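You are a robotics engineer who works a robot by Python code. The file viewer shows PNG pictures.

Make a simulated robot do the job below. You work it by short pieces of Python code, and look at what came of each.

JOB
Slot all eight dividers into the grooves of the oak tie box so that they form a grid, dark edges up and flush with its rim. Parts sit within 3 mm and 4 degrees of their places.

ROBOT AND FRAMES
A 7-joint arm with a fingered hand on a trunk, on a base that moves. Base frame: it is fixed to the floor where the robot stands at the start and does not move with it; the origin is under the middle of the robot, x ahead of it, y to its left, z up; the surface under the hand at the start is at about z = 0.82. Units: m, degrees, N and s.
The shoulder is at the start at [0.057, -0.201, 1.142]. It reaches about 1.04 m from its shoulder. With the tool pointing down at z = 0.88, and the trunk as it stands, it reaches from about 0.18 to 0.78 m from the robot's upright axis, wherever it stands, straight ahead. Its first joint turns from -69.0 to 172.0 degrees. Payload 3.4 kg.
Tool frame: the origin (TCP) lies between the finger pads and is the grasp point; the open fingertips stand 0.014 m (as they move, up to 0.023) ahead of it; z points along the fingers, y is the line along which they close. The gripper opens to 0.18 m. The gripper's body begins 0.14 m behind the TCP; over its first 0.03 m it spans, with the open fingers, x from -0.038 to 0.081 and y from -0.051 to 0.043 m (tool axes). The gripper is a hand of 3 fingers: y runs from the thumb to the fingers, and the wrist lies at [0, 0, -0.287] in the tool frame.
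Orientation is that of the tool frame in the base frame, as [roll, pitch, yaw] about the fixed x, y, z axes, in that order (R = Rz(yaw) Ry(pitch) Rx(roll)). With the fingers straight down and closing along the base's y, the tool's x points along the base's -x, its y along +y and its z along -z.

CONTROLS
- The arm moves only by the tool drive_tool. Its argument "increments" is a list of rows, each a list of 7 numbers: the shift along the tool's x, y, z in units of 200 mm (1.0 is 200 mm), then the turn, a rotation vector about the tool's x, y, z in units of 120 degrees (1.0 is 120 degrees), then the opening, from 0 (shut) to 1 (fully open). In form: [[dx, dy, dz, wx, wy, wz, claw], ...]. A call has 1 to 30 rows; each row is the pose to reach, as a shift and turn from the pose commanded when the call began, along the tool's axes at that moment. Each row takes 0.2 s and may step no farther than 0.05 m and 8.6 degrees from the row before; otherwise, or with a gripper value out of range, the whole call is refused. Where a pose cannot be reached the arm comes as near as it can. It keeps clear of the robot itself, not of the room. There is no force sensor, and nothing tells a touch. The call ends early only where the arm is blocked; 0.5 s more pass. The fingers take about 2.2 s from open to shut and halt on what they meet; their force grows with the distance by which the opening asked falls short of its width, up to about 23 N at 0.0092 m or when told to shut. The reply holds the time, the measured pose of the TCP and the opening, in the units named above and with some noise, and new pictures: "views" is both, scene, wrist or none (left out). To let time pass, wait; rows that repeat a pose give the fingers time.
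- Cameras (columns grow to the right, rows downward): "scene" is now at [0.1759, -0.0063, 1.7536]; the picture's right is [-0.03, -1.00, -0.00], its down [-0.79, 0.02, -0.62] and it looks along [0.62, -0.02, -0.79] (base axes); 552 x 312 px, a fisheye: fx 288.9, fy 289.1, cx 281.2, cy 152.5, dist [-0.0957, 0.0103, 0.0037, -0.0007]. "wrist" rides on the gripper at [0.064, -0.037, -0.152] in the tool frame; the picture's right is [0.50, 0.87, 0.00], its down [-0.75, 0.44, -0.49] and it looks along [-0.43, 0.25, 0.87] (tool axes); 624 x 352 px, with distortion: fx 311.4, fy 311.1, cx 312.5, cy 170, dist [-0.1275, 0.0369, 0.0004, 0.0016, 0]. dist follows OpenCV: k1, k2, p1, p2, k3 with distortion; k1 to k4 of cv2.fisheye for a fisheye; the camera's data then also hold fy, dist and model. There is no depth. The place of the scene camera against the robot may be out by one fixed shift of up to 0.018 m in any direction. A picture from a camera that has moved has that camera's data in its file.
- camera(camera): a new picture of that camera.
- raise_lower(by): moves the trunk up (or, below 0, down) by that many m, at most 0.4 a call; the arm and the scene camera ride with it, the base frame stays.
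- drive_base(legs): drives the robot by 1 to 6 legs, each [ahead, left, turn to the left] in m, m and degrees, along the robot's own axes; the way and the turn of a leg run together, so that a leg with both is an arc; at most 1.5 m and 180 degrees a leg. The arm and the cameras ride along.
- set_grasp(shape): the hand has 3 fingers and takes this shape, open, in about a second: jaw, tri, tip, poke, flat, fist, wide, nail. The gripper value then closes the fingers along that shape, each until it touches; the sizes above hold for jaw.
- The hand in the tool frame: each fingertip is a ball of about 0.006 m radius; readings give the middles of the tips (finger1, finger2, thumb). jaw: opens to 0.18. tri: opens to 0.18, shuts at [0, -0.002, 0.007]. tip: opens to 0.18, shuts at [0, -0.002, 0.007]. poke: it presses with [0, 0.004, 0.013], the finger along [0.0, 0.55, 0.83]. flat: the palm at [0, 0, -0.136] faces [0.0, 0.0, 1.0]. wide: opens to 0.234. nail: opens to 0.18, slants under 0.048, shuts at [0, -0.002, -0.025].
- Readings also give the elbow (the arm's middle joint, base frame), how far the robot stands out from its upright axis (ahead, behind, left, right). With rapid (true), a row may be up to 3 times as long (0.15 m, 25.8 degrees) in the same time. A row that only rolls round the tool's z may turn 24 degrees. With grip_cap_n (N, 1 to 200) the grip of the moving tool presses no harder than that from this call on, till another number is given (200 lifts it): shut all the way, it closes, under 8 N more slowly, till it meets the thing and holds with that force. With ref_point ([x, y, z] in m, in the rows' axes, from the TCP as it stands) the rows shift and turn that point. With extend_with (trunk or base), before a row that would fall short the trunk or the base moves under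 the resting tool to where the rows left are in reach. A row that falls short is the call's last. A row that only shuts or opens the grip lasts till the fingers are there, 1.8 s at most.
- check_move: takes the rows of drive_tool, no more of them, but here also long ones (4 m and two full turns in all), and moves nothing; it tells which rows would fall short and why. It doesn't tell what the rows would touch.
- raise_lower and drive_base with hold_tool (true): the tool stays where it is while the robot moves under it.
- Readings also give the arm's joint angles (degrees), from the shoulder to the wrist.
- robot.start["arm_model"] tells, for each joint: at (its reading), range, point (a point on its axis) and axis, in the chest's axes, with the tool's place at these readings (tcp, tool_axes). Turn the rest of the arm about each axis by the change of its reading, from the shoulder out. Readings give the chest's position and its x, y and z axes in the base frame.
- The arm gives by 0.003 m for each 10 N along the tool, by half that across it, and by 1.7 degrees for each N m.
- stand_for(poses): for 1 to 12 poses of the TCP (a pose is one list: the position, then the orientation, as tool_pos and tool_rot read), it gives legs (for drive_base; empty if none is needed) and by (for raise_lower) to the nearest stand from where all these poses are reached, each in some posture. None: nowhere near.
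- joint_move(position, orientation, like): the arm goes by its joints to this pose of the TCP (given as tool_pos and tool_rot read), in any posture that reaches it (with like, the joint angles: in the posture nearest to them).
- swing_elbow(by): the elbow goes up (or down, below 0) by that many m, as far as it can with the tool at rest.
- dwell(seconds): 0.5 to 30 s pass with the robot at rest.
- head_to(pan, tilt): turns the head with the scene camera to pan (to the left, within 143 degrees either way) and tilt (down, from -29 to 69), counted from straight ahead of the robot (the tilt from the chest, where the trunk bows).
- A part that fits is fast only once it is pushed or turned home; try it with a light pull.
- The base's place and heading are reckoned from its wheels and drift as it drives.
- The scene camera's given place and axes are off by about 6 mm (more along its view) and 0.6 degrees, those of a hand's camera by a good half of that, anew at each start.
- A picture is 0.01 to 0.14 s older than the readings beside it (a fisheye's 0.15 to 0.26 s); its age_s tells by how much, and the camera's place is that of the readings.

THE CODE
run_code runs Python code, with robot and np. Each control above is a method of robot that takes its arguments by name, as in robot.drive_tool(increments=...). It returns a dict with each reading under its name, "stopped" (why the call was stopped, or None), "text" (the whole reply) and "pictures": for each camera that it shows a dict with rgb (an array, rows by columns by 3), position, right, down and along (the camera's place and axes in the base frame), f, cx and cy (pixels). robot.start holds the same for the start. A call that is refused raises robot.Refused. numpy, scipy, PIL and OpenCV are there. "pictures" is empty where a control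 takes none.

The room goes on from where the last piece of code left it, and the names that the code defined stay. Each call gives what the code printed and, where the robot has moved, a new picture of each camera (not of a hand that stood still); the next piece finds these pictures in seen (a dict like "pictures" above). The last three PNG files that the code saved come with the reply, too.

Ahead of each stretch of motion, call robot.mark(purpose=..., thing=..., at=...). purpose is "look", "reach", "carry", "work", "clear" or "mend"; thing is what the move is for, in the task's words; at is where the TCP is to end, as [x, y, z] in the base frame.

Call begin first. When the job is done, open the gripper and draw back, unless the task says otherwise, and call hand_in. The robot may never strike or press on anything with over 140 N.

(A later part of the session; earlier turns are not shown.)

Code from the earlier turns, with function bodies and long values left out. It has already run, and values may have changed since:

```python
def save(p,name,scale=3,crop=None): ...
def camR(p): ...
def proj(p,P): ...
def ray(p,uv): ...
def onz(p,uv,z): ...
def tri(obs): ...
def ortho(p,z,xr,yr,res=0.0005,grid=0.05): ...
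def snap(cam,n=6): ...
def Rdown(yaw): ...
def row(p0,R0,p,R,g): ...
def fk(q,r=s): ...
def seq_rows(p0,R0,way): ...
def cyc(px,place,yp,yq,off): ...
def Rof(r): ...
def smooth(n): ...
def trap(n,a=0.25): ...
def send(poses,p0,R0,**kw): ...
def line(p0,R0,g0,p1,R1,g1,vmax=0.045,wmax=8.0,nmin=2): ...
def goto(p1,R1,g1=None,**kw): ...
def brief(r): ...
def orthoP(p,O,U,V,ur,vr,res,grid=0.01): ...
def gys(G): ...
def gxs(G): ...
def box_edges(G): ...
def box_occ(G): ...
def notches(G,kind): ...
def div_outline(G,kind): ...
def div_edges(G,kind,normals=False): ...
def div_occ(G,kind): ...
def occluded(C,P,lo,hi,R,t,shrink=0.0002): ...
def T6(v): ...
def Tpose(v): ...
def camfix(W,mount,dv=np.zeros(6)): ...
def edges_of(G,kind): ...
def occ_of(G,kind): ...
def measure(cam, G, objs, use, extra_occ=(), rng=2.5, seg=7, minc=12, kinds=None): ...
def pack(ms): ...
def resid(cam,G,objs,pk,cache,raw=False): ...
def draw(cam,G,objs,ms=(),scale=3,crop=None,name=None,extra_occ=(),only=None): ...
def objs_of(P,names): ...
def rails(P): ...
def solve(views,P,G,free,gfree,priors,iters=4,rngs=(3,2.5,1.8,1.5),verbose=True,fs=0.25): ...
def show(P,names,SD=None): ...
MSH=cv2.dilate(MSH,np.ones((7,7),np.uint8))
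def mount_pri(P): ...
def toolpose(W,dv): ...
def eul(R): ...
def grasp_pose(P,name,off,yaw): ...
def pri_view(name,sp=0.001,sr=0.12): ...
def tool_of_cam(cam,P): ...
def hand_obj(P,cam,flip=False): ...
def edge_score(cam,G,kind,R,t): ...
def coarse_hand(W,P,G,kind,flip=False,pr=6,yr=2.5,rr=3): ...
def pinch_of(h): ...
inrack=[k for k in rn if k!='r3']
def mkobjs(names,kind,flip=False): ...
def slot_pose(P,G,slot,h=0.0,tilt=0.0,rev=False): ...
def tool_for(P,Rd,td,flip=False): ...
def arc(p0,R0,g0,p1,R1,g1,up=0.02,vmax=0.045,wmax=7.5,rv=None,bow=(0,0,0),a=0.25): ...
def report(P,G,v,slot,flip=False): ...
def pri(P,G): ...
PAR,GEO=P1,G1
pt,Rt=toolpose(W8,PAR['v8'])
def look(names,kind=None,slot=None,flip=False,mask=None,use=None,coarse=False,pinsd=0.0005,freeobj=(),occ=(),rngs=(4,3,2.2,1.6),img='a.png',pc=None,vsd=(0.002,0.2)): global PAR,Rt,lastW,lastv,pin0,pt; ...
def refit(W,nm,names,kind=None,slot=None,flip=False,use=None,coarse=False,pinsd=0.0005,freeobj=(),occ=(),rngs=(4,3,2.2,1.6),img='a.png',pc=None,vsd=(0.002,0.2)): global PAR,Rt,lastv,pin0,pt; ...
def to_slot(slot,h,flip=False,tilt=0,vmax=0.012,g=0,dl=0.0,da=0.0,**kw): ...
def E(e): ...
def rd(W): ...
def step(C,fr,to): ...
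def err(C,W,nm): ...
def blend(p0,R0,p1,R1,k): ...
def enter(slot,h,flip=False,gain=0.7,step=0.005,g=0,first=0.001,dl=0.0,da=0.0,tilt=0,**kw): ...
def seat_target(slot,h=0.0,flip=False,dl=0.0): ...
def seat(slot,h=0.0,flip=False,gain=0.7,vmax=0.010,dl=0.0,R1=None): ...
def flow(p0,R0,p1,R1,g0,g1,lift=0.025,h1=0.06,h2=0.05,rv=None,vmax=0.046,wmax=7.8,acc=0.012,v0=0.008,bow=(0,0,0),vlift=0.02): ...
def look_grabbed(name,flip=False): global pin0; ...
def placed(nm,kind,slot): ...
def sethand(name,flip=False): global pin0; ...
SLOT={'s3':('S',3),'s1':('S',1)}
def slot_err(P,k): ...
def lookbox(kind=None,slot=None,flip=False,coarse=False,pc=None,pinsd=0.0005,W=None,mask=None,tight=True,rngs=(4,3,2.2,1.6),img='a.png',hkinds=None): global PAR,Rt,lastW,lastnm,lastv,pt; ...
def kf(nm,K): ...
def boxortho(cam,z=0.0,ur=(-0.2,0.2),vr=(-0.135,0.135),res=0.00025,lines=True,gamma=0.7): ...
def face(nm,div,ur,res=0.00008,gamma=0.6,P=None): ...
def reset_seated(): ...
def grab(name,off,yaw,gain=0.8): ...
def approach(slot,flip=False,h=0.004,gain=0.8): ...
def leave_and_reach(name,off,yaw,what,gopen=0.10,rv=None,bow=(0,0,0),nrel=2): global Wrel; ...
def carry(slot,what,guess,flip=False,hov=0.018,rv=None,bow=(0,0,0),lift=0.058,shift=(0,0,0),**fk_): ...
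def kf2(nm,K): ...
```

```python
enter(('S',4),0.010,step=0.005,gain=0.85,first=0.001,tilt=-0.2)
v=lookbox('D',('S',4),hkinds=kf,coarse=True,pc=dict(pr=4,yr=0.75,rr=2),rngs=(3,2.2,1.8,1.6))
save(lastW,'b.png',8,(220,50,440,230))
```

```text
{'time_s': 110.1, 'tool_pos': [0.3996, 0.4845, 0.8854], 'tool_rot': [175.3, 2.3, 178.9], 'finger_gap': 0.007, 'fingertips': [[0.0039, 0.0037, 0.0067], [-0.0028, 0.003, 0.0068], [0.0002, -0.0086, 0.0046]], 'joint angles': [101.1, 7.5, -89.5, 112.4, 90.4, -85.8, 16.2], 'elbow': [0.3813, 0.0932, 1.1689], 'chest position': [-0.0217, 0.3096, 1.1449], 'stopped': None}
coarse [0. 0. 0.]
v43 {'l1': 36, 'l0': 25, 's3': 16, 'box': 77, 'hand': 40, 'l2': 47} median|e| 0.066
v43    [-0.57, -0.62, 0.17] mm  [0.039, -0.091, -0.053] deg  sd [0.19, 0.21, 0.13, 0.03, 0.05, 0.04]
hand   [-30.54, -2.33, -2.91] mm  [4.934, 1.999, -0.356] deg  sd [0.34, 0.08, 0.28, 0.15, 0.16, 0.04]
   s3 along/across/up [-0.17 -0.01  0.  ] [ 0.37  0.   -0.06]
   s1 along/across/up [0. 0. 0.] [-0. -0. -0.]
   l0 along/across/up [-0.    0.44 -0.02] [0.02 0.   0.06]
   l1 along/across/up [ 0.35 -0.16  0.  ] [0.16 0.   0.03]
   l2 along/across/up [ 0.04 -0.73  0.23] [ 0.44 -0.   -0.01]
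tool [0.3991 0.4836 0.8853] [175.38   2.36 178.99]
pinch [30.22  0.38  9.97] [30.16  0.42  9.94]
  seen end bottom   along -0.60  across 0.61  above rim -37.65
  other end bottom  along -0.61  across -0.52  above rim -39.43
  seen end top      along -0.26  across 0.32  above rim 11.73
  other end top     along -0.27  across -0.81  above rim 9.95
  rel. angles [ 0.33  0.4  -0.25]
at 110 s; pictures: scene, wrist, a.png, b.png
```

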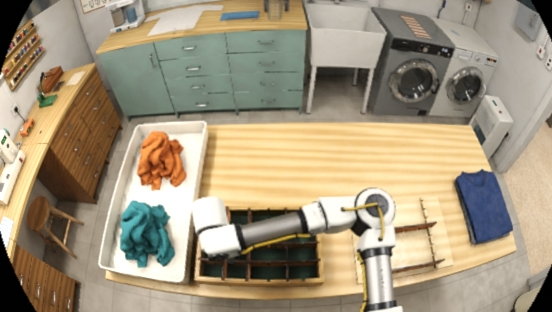

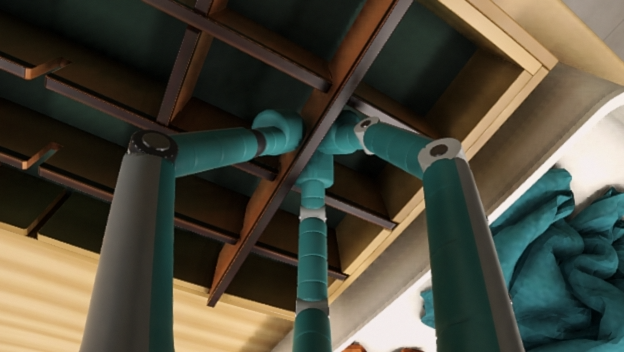

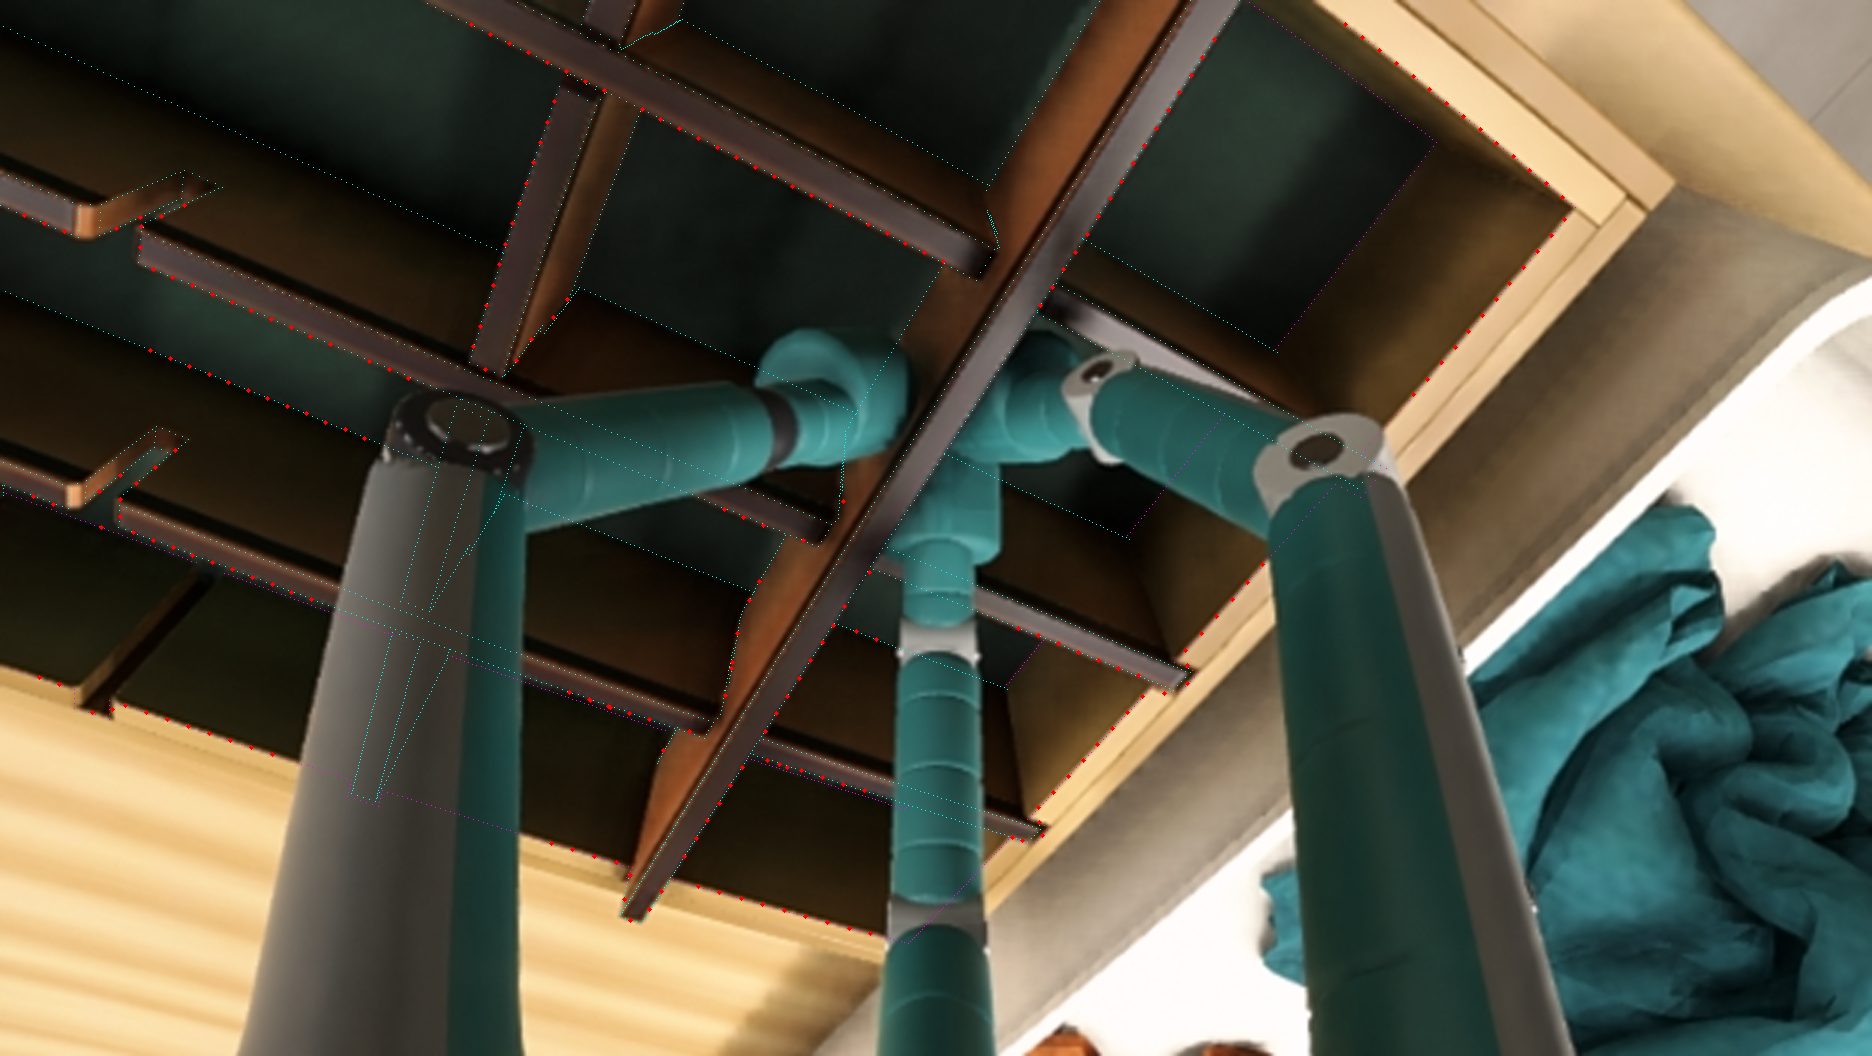

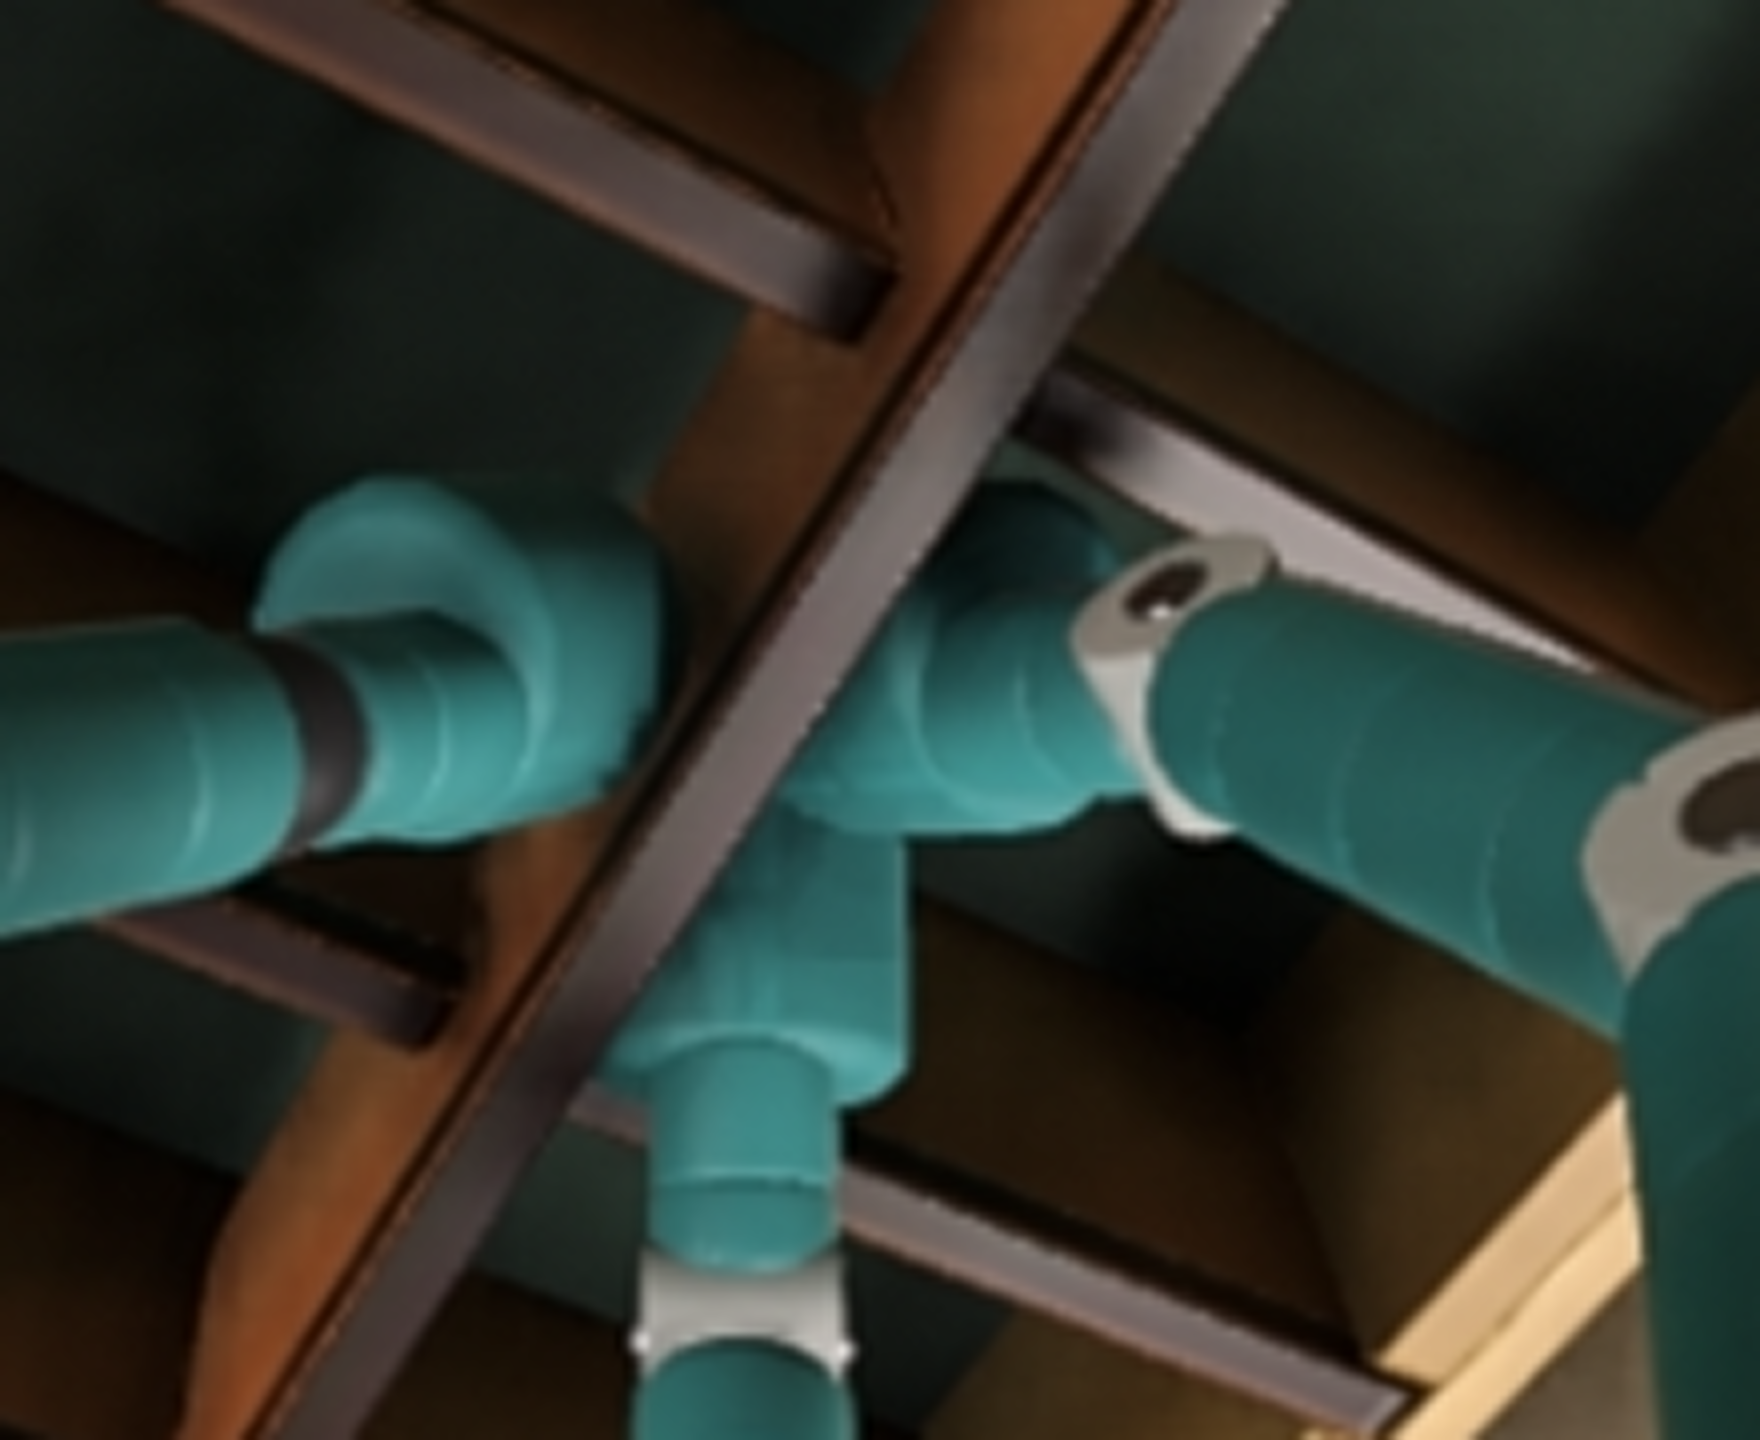

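```python
seat(('S',4),0.0005,gain=0.5,vmax=0.007)
v=lookbox('D',('S',4),hkinds=kf2,rngs=(3,2.2,1.8,1.6))
save(lastW,'b.png',8,(220,50,440,230))
```

```text
move [ -0.2  -0.2 -10.1]
{'time_s': 110.8, 'tool_pos': [0.3994, 0.484, 0.875], 'tool_rot': [175.3, 2.2, 178.9], 'finger_gap': 0.007, 'fingertips': [[0.0039, 0.0037, 0.0067], [-0.0028, 0.003, 0.0068], [0.0002, -0.0086, 0.0046]], 'joint angles': [100.2, 7.5, -90.3, 112.5, 89.3, -85.2, 16.3], 'elbow': [0.3816, 0.0936, 1.1661], 'chest position': [-0.0217, 0.3096, 1.1448], 'stopped': None}
v44 {'l1': 32, 'l0': 29, 's3': 13, 'box': 75, 'hand': 39, 'l2': 48} median|e| 0.066
v44    [-0.35, 1.55, 0.91] mm  [0.049, -0.192, -0.045] deg  sd [0.17, 0.2, 0.12, 0.03, 0.04, 0.03]
hand   [-30.41, -2.41, -3.15] mm  [4.66, 1.531, -0.239] deg  sd [0.39, 0.11, 0.39, 0.39, 0.57, 0.14]
   s3 along/across/up [ 0.25 -0.03 -0.01] [ 0.18  0.   -0.06]
   s1 along/across/up [0. 0. 0.] [-0.  0. -0.]
   l0 along/across/up [-0.    0.41 -0.02] [0.02 0.   0.03]
   l1 along/across/up [ 0.34 -0.23  0.02] [0.1  0.01 0.04]
   l2 along/across/up [-0.04 -0.83  0.17] [ 0.52 -0.   -0.01]
tool [0.399  0.4837 0.8753] [175.39   2.31 178.99]
pinch [30.16  0.35  9.96] [30.16  0.42  9.94]
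  seen end bottom   along -0.77  across 0.76  above rim -46.50
  other end bottom  along -0.80  across -1.04  above rim -50.06
  seen end top      along -0.08  across 0.70  above rim 2.88
  other end top     along -0.11  across -1.10  above rim -0.69
  rel. angles [ 0.06  0.8  -0.4 ]
at 111 s; pictures: scene, wrist, a.png, b.png
```

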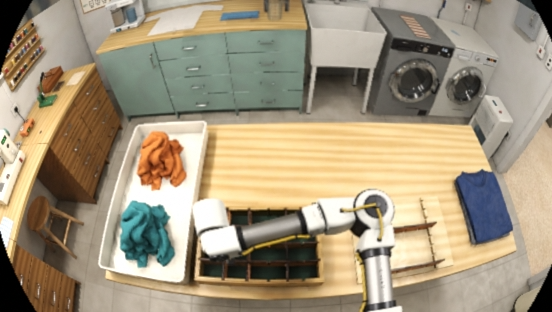

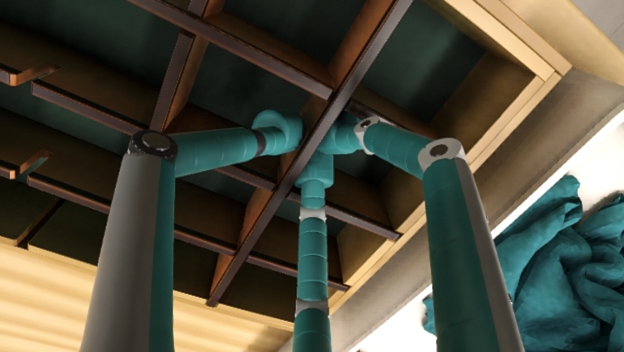

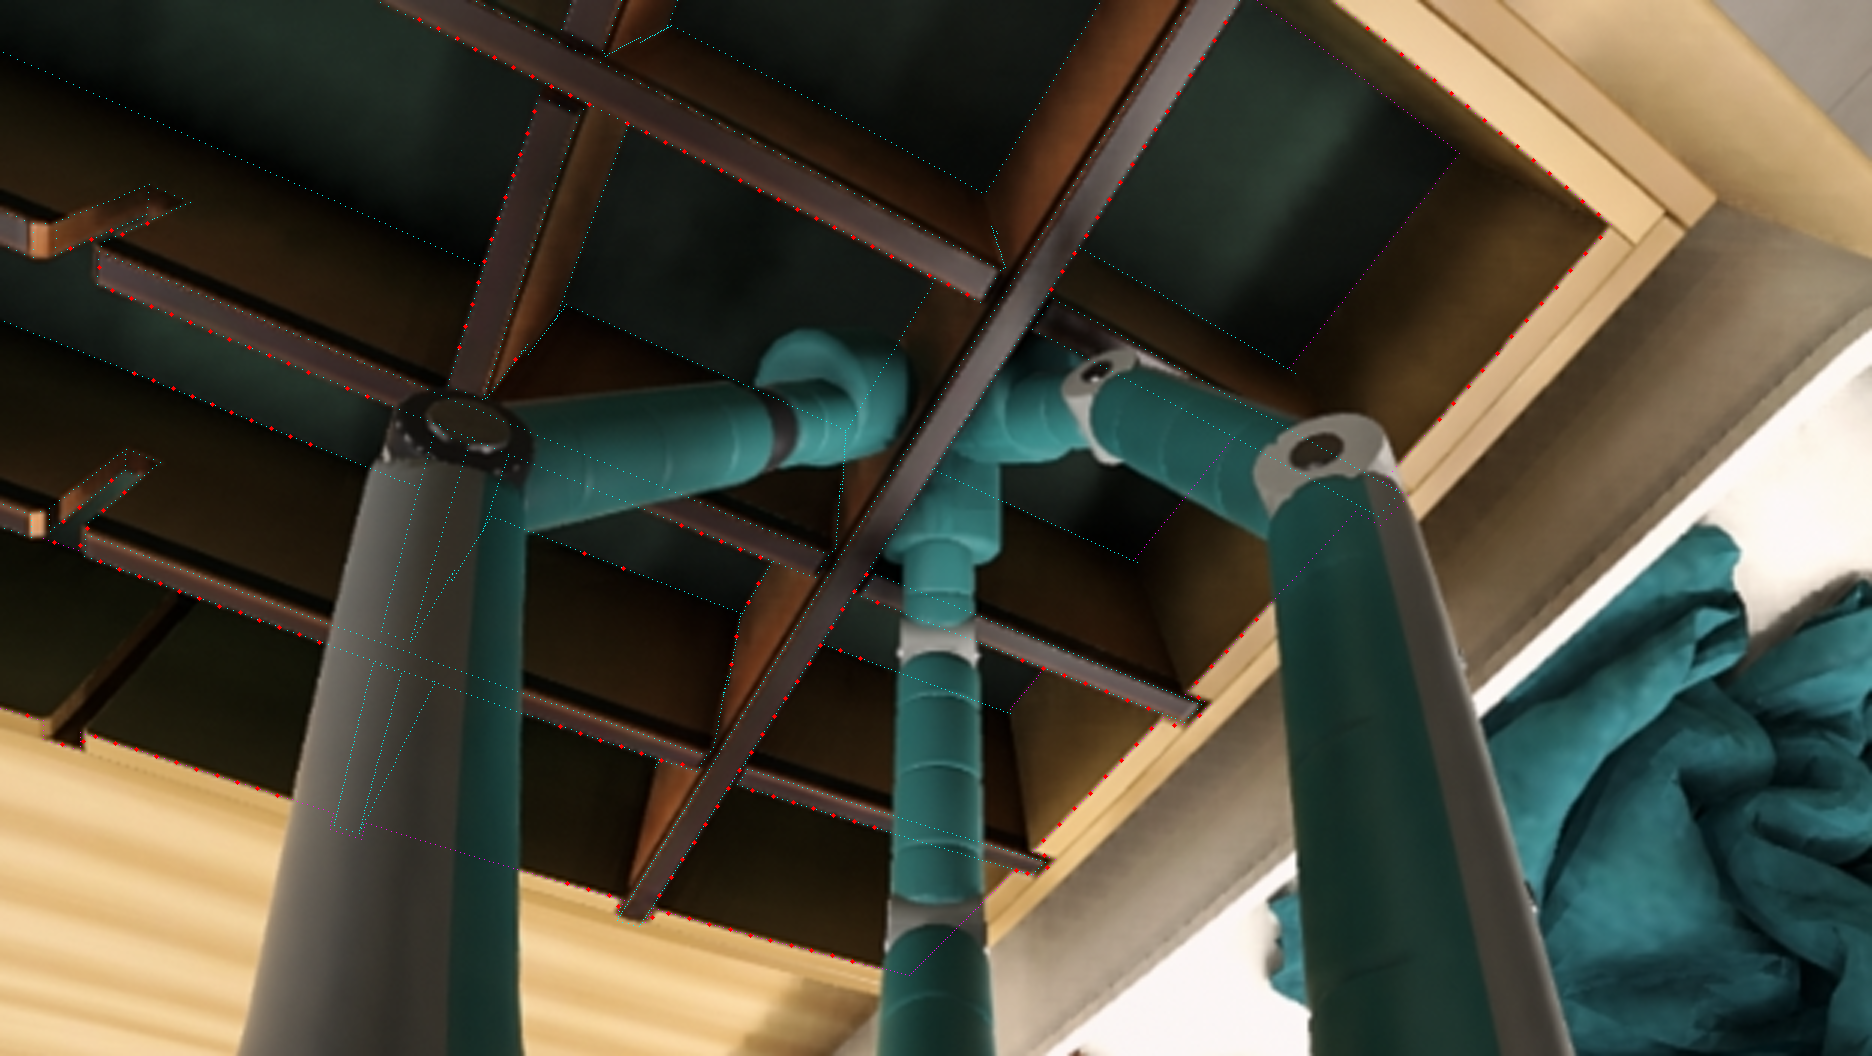

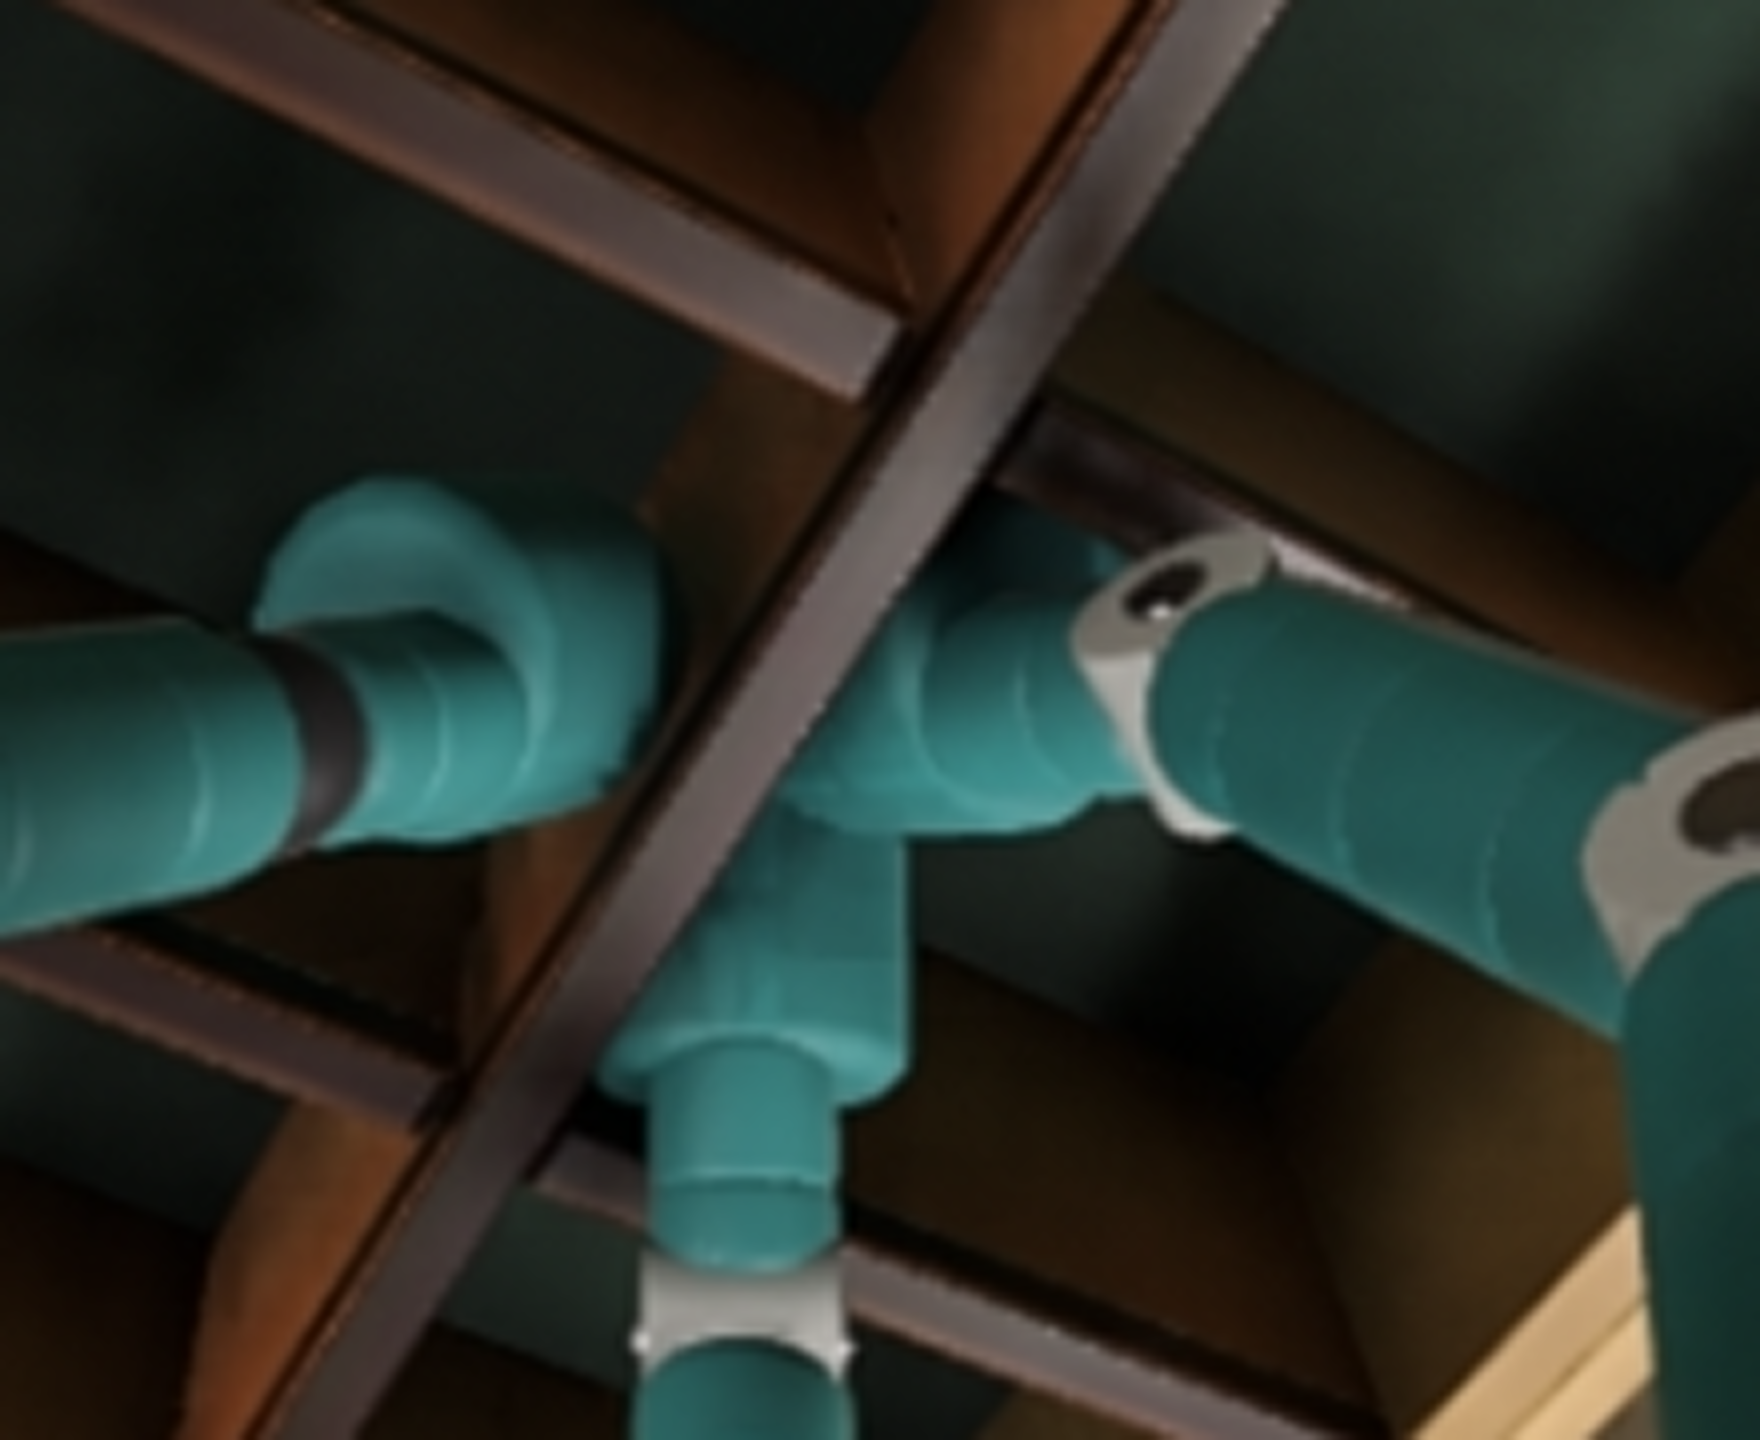

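```python
def release_rows(dx=-0.001):
    sh=Rt@np.array([dx,0,0]);sh[2]=0
    return [(pt,Rt,0.05),(pt+sh*0.5+[0,0,0.0005],Rt,0.062),(pt+sh+[0,0,0.003],Rt,0.075),(pt+sh+[0,0,0.009],Rt,0.095)]
def leave_D(name,off,yaw,what):
    global pt
    robot.mark(purpose="clear",thing="divider just seated",at=[float(x) for x in pt+[0,0,0.03]])
    rel=release_rows()
    r=send(rel,pt,Rt);print('released',r['finger_gap'],r['fingertips'])
    W,_=snap('wrist',2);save(W,'b.png',3)
    p0=rel[-1][0]
    pg,Rg=grasp_pose(PAR,name,off,yaw)
    robot.mark(purpose="reach",thing=what,at=[float(x) for x in pg])
    path=flow(p0,Rt,pg+[0,0,0.035],Rg,0.095,0.14,lift=0.017)
    c=robot.check_move(increments=[row(p0,Rt,*q) for q in path[:30]])['text'];print(len(path),c.split('\n')[0])
    assert 'every row' in c and len(path)<=30
    r=send(path,p0,Rt);brief(r)
placed('s4','D',('S',4));SLOT['s4']=('S',4)
leave_D('r4',0.0298,90.12,"fourth short divider (notches down)")
v=look(inrack,mask=MSH,occ=rails(PAR))
Rd,td=Tpose(PAR['r4']); print(Rt.T@(td-pt), eul(Rt.T@Rd))
```

```text
released 0.0172 [[0.0124, 0.0078, 0.0066], [-0.0123, 0.0078, 0.0083], [-0.0009, -0.015, 0.0074]]
17 every row is in reach
{'time_s': 117.0, 'tool_pos': [0.4603, -0.1171, 0.9095], 'tool_rot': [-179.9, 0.1, 90.2], 'finger_gap': 0.0236, 'fingertips': [[0.0161, 0.0095, 0.0085], [-0.0158, 0.0088, 0.0082], [0.0001, -0.0188, 0.0071]], 'joint angles': [102.5, 76.0, -87.6, 114.5, 94.0, -96.8, 38.8], 'elbow': [0.1217, -0.2542, 1.1561], 'chest position': [-0.0205, 0.3049, 1.1459], 'stopped': None}
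v45 {'r0': 56, 'r4': 59} median|e| 0.080
v45    [-0.09, -0.1, -0.13] mm  [0.02, 0.132, 0.068] deg  sd [0.16, 0.19, 0.11, 0.04, 0.04, 0.01]
tool [ 0.4603 -0.1165  0.9089] [-1.7982e+02  1.7000e-01  9.0170e+01]
[-0.02993048 -0.00332037  0.03317813] [1.7995e+02 1.7000e-01 5.0000e-02]
at 117 s; pictures: scene, wrist, b.png, a.png
```

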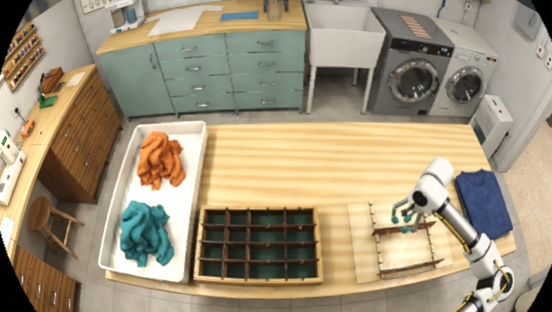

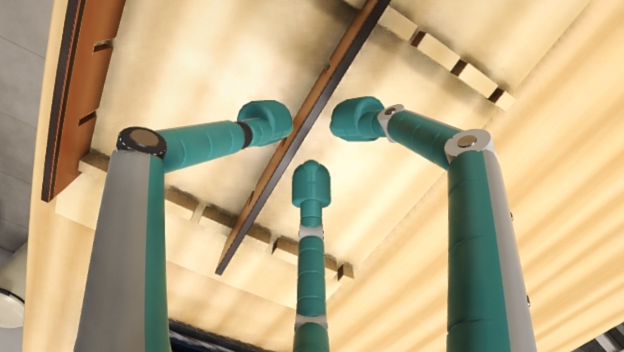

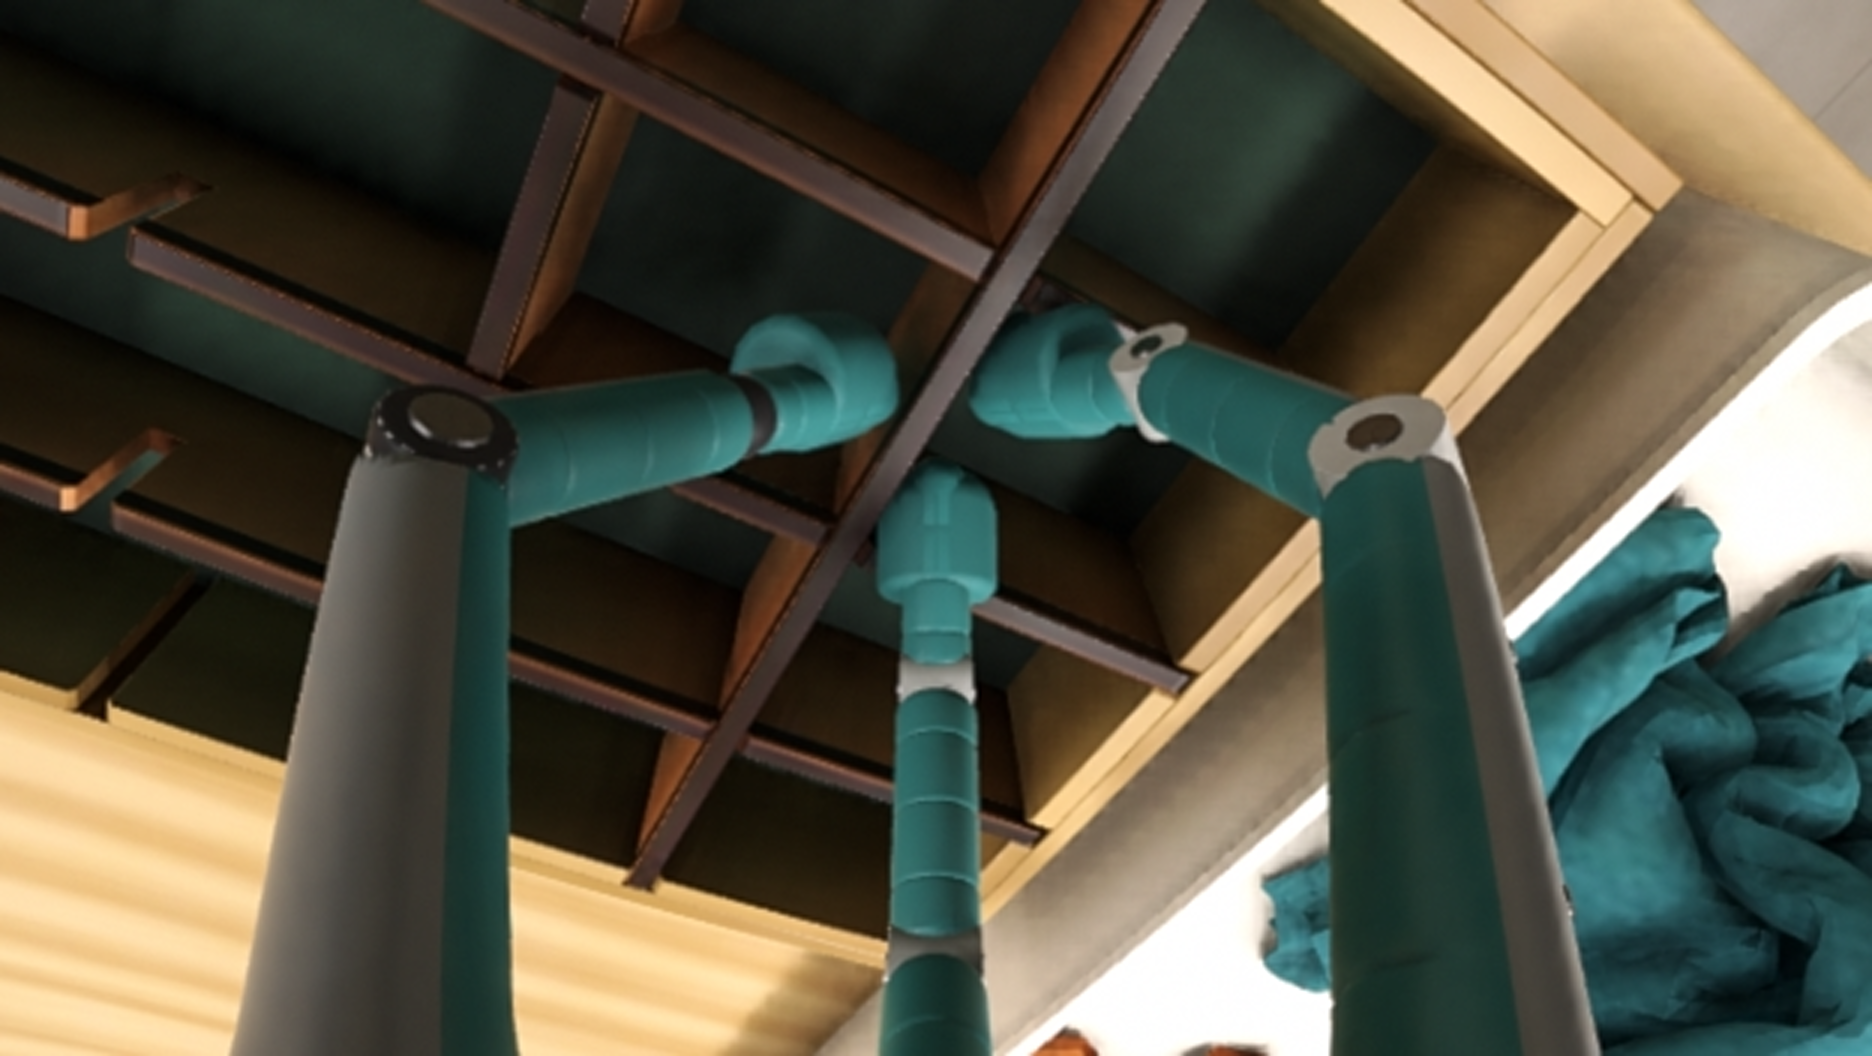

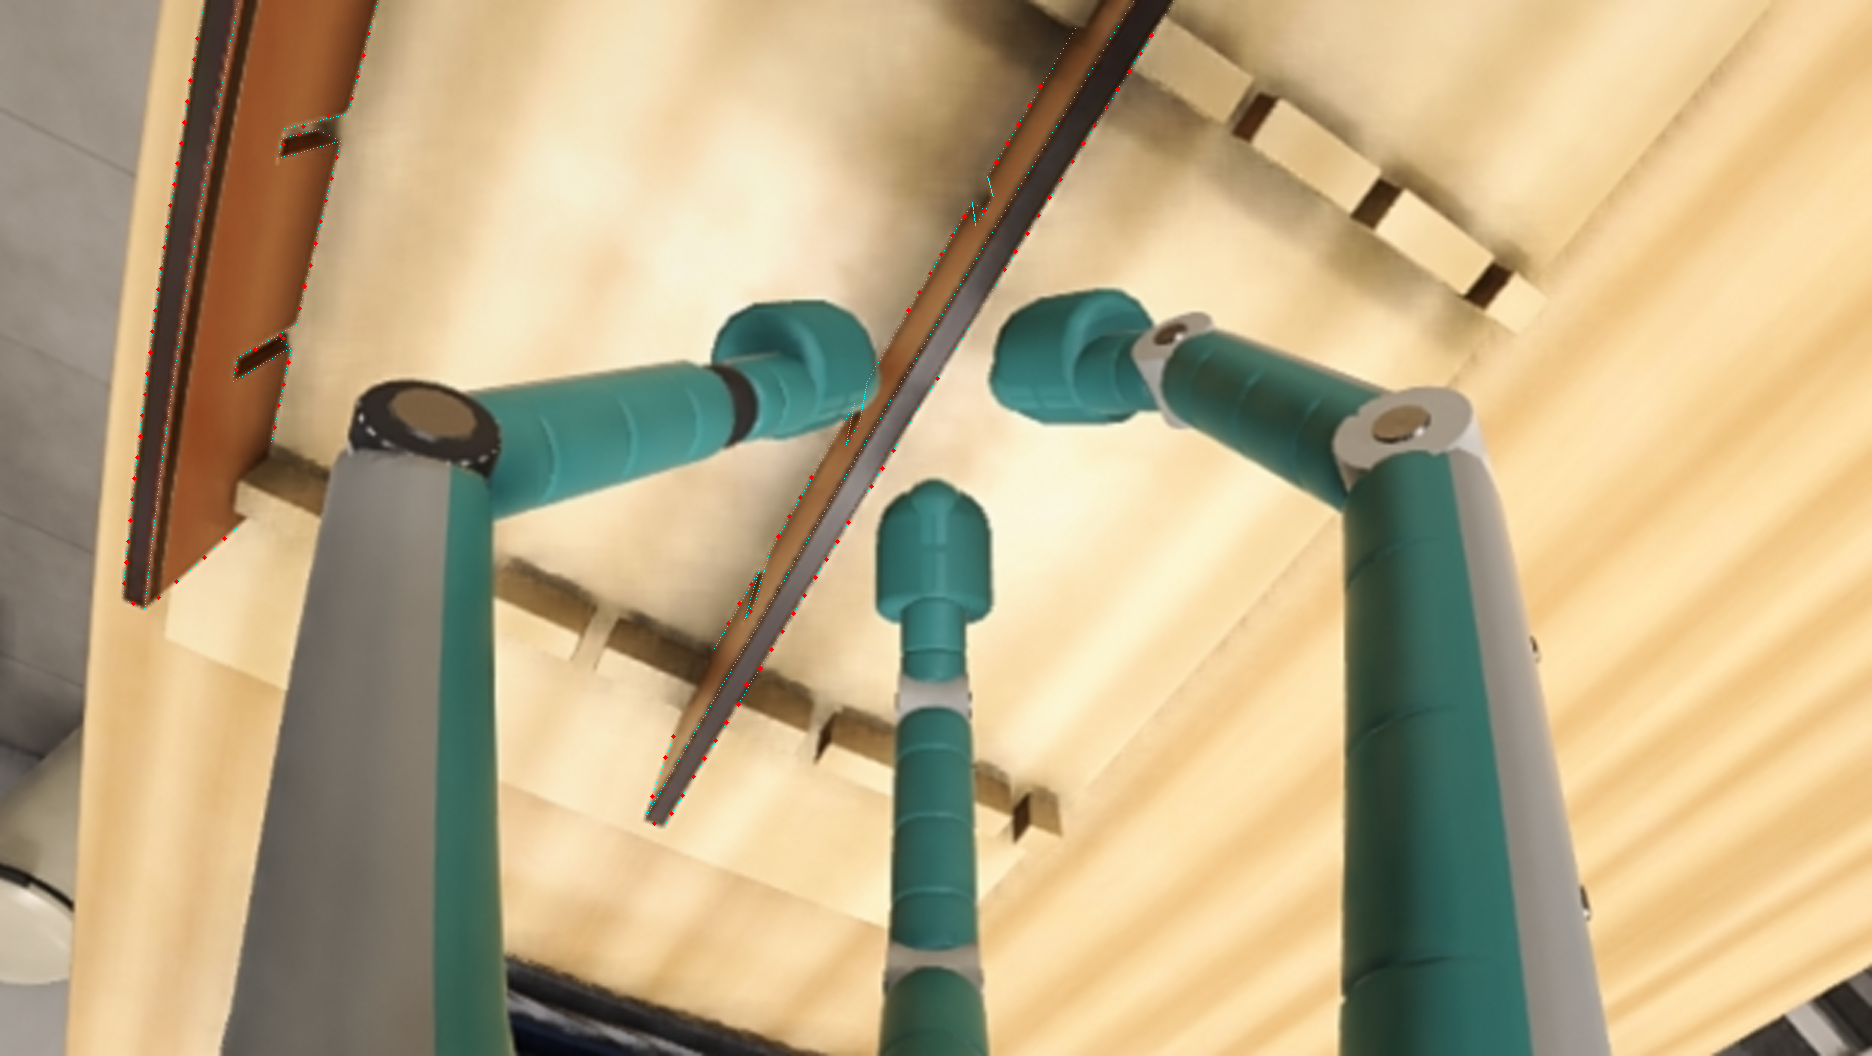

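```python
grab('r4',0.0298,90.12)
look_grabbed('r4')
```

```text
{'time_s': 119.5, 'tool_pos': [0.4612, -0.1153, 0.8735], 'tool_rot': [-179.9, 0.1, 90.2], 'finger_gap': 0.0141, 'fingertips': [[0.0045, 0.0044, 0.0044], [-0.0034, 0.0039, 0.0034], [0.0002, -0.0086, 0.0051]], 'joint angles': [98.7, 76.4, -88.9, 114.9, 91.1, -92.7, 38.6], 'elbow': [0.1205, -0.2564, 1.1468], 'chest position': [-0.0205, 0.3049, 1.1459], 'stopped': None}
v46 {'r0': 51, 'r4': 65} median|e| 0.061
v46    [0.91, -0.41, 1.07] mm  [-0.115, 0.006, 0.06] deg  sd [0.45, 0.36, 0.25, 0.08, 0.07, 0.06]
r4     [457.5, -146.9, 876.2] mm  [0.624, -0.188, 90.353] deg  sd [0.27, 0.43, 0.66, 0.12, 0.27, 0.08]
tool [ 0.4606 -0.1164  0.8732] [-179.83    0.29   90.27]
hand   [-30.53, -3.24, -2.42] mm  [0.456, 0.479, -0.088] deg
at 120 s; pictures: scene, wrist, a.png
```

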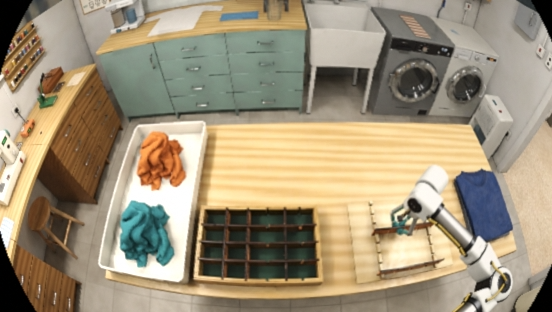

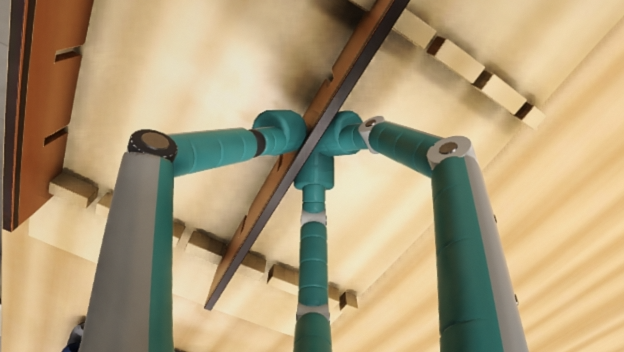

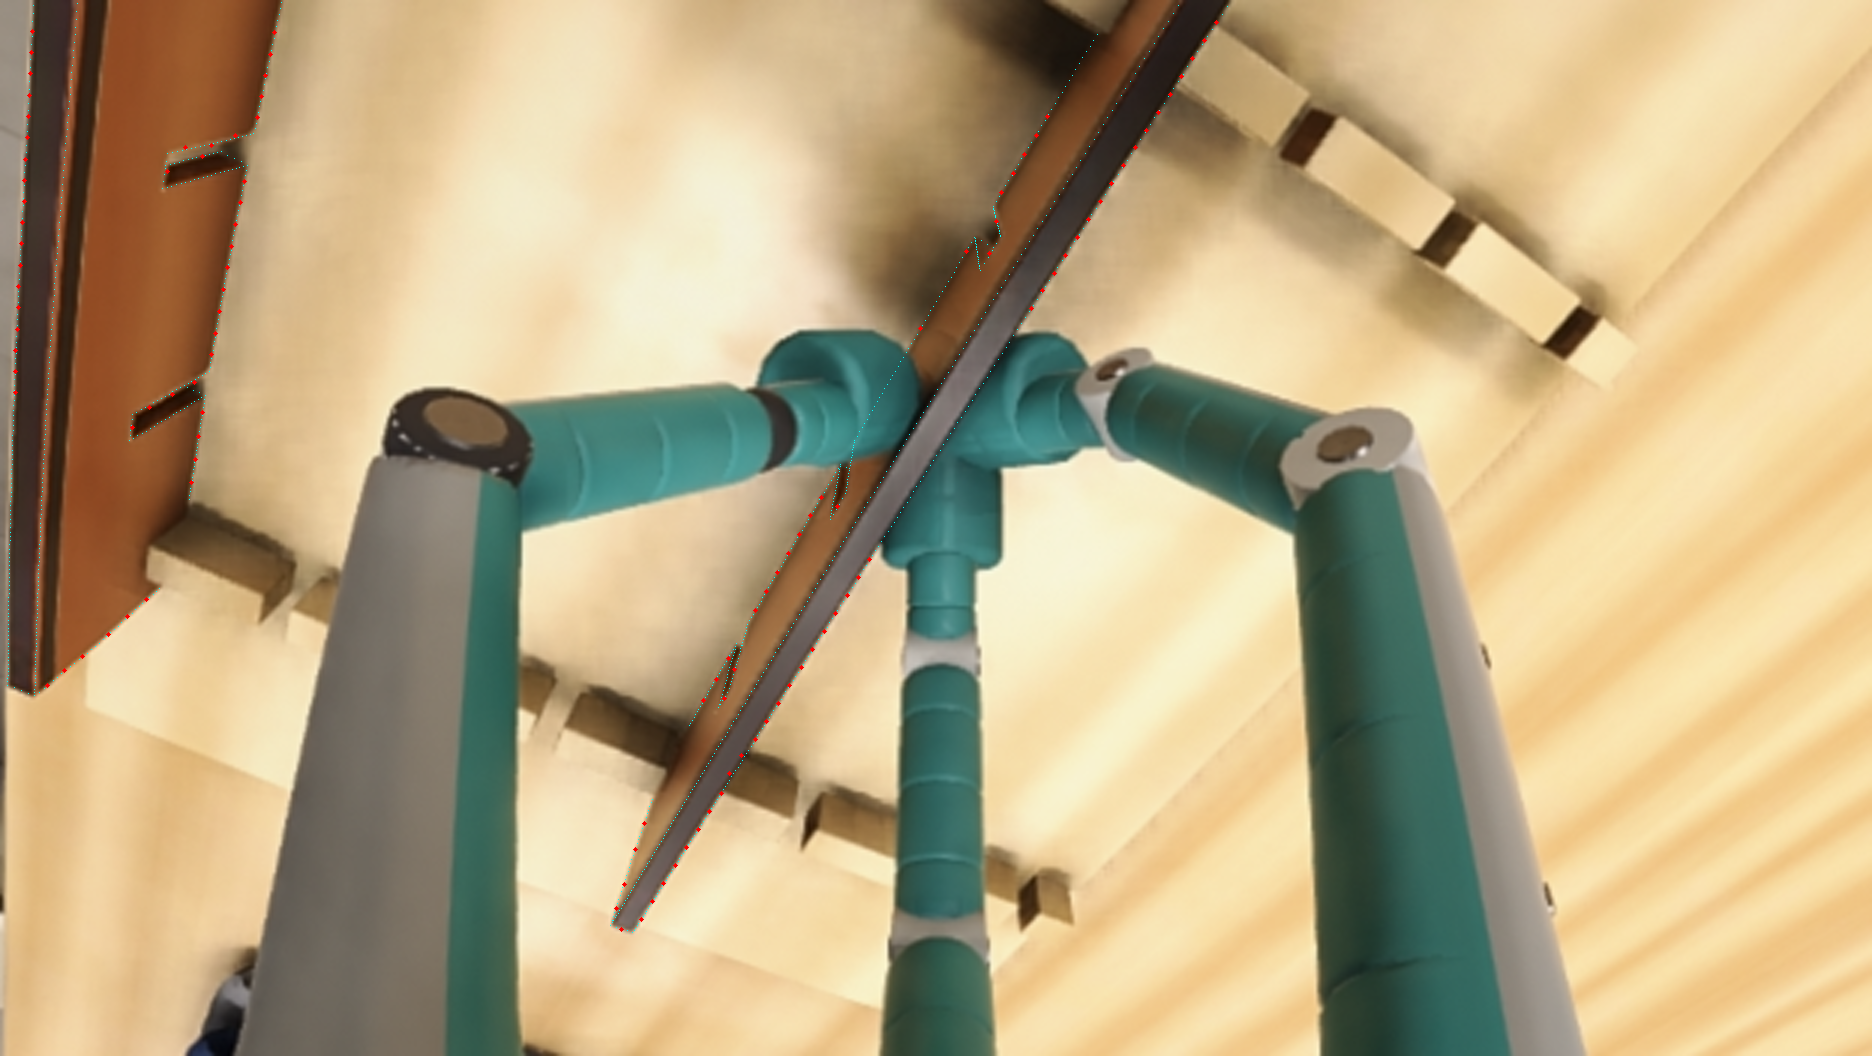

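```python
import inspect
slot=('S',2)
carry(slot,"fourth short divider (notches down)",[0.8,2.0,-0.5],hov=0.02)
inrack.remove('r4')
v=lookbox('D',slot,coarse=True,pc=dict(pr=4,yr=3.5,rr=2),pinsd=0.0007,hkinds=kf)
```

```text
18 every row is in reach
{'time_s': 123.7, 'tool_pos': [0.3986, 0.3432, 0.9462], 'tool_rot': [178.8, 2.0, 179.1], 'finger_gap': 0.0141, 'fingertips': [[0.0045, 0.0044, 0.0044], [-0.0034, 0.0039, 0.0034], [0.0002, -0.0086, 0.0051]], 'joint angles': [107.1, 25.7, -84.0, 125.3, 100.8, -92.6, 11.5], 'elbow': [0.3519, -0.0251, 1.2064], 'chest position': [-0.0187, 0.3083, 1.1419], 'stopped': None}
coarse [0. 0. 0.]
v47 {'l1': 36, 'l0': 37, 's3': 19, 'box': 115, 's1': 23, 'hand': 67, 'l2': 30, 's4': 26} median|e| 0.060
v47    [0.71, 0.34, -0.14] mm  [0.036, -0.066, 0.107] deg  sd [0.12, 0.17, 0.08, 0.03, 0.02, 0.02]
hand   [-30.68, -2.75, -1.19] mm  [0.448, 2.199, -0.68] deg  sd [0.2, 0.09, 0.35, 0.07, 0.16, 0.04]
   s3 along/across/up [ 0.13  0.55 -0.05] [0.04 0.   0.02]
   s1 along/across/up [-0.25  0.2   0.01] [ 0.25  0.   -0.03]
   l0 along/across/up [-0.26  0.5  -0.02] [-0.04 -0.   -0.03]
   l1 along/across/up [-0.49 -0.06 -0.03] [-0.04 -0.   -0.06]
   l2 along/across/up [-0.76 -0.57  0.04] [-0.07  0.01  0.03]
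   s4 along/across/up [-0.33  0.57 -0.07] [0.18 0.   0.02]
tool [0.3976 0.3432 0.946 ] [178.83   2.03 179.07]
pinch [30.38  0.17  8.36] [30.46 -0.3   8.67]
  seen end bottom   along 0.55  across -0.30  above rim 20.09
  other end bottom  along 0.55  across -0.12  above rim 20.78
  seen end top      along 0.41  across 0.30  above rim 69.47
  other end top     along 0.41  across 0.48  above rim 70.16
  rel. angles [-0.7  -0.16  0.04]
at 124 s; pictures: scene, wrist, a.png
```

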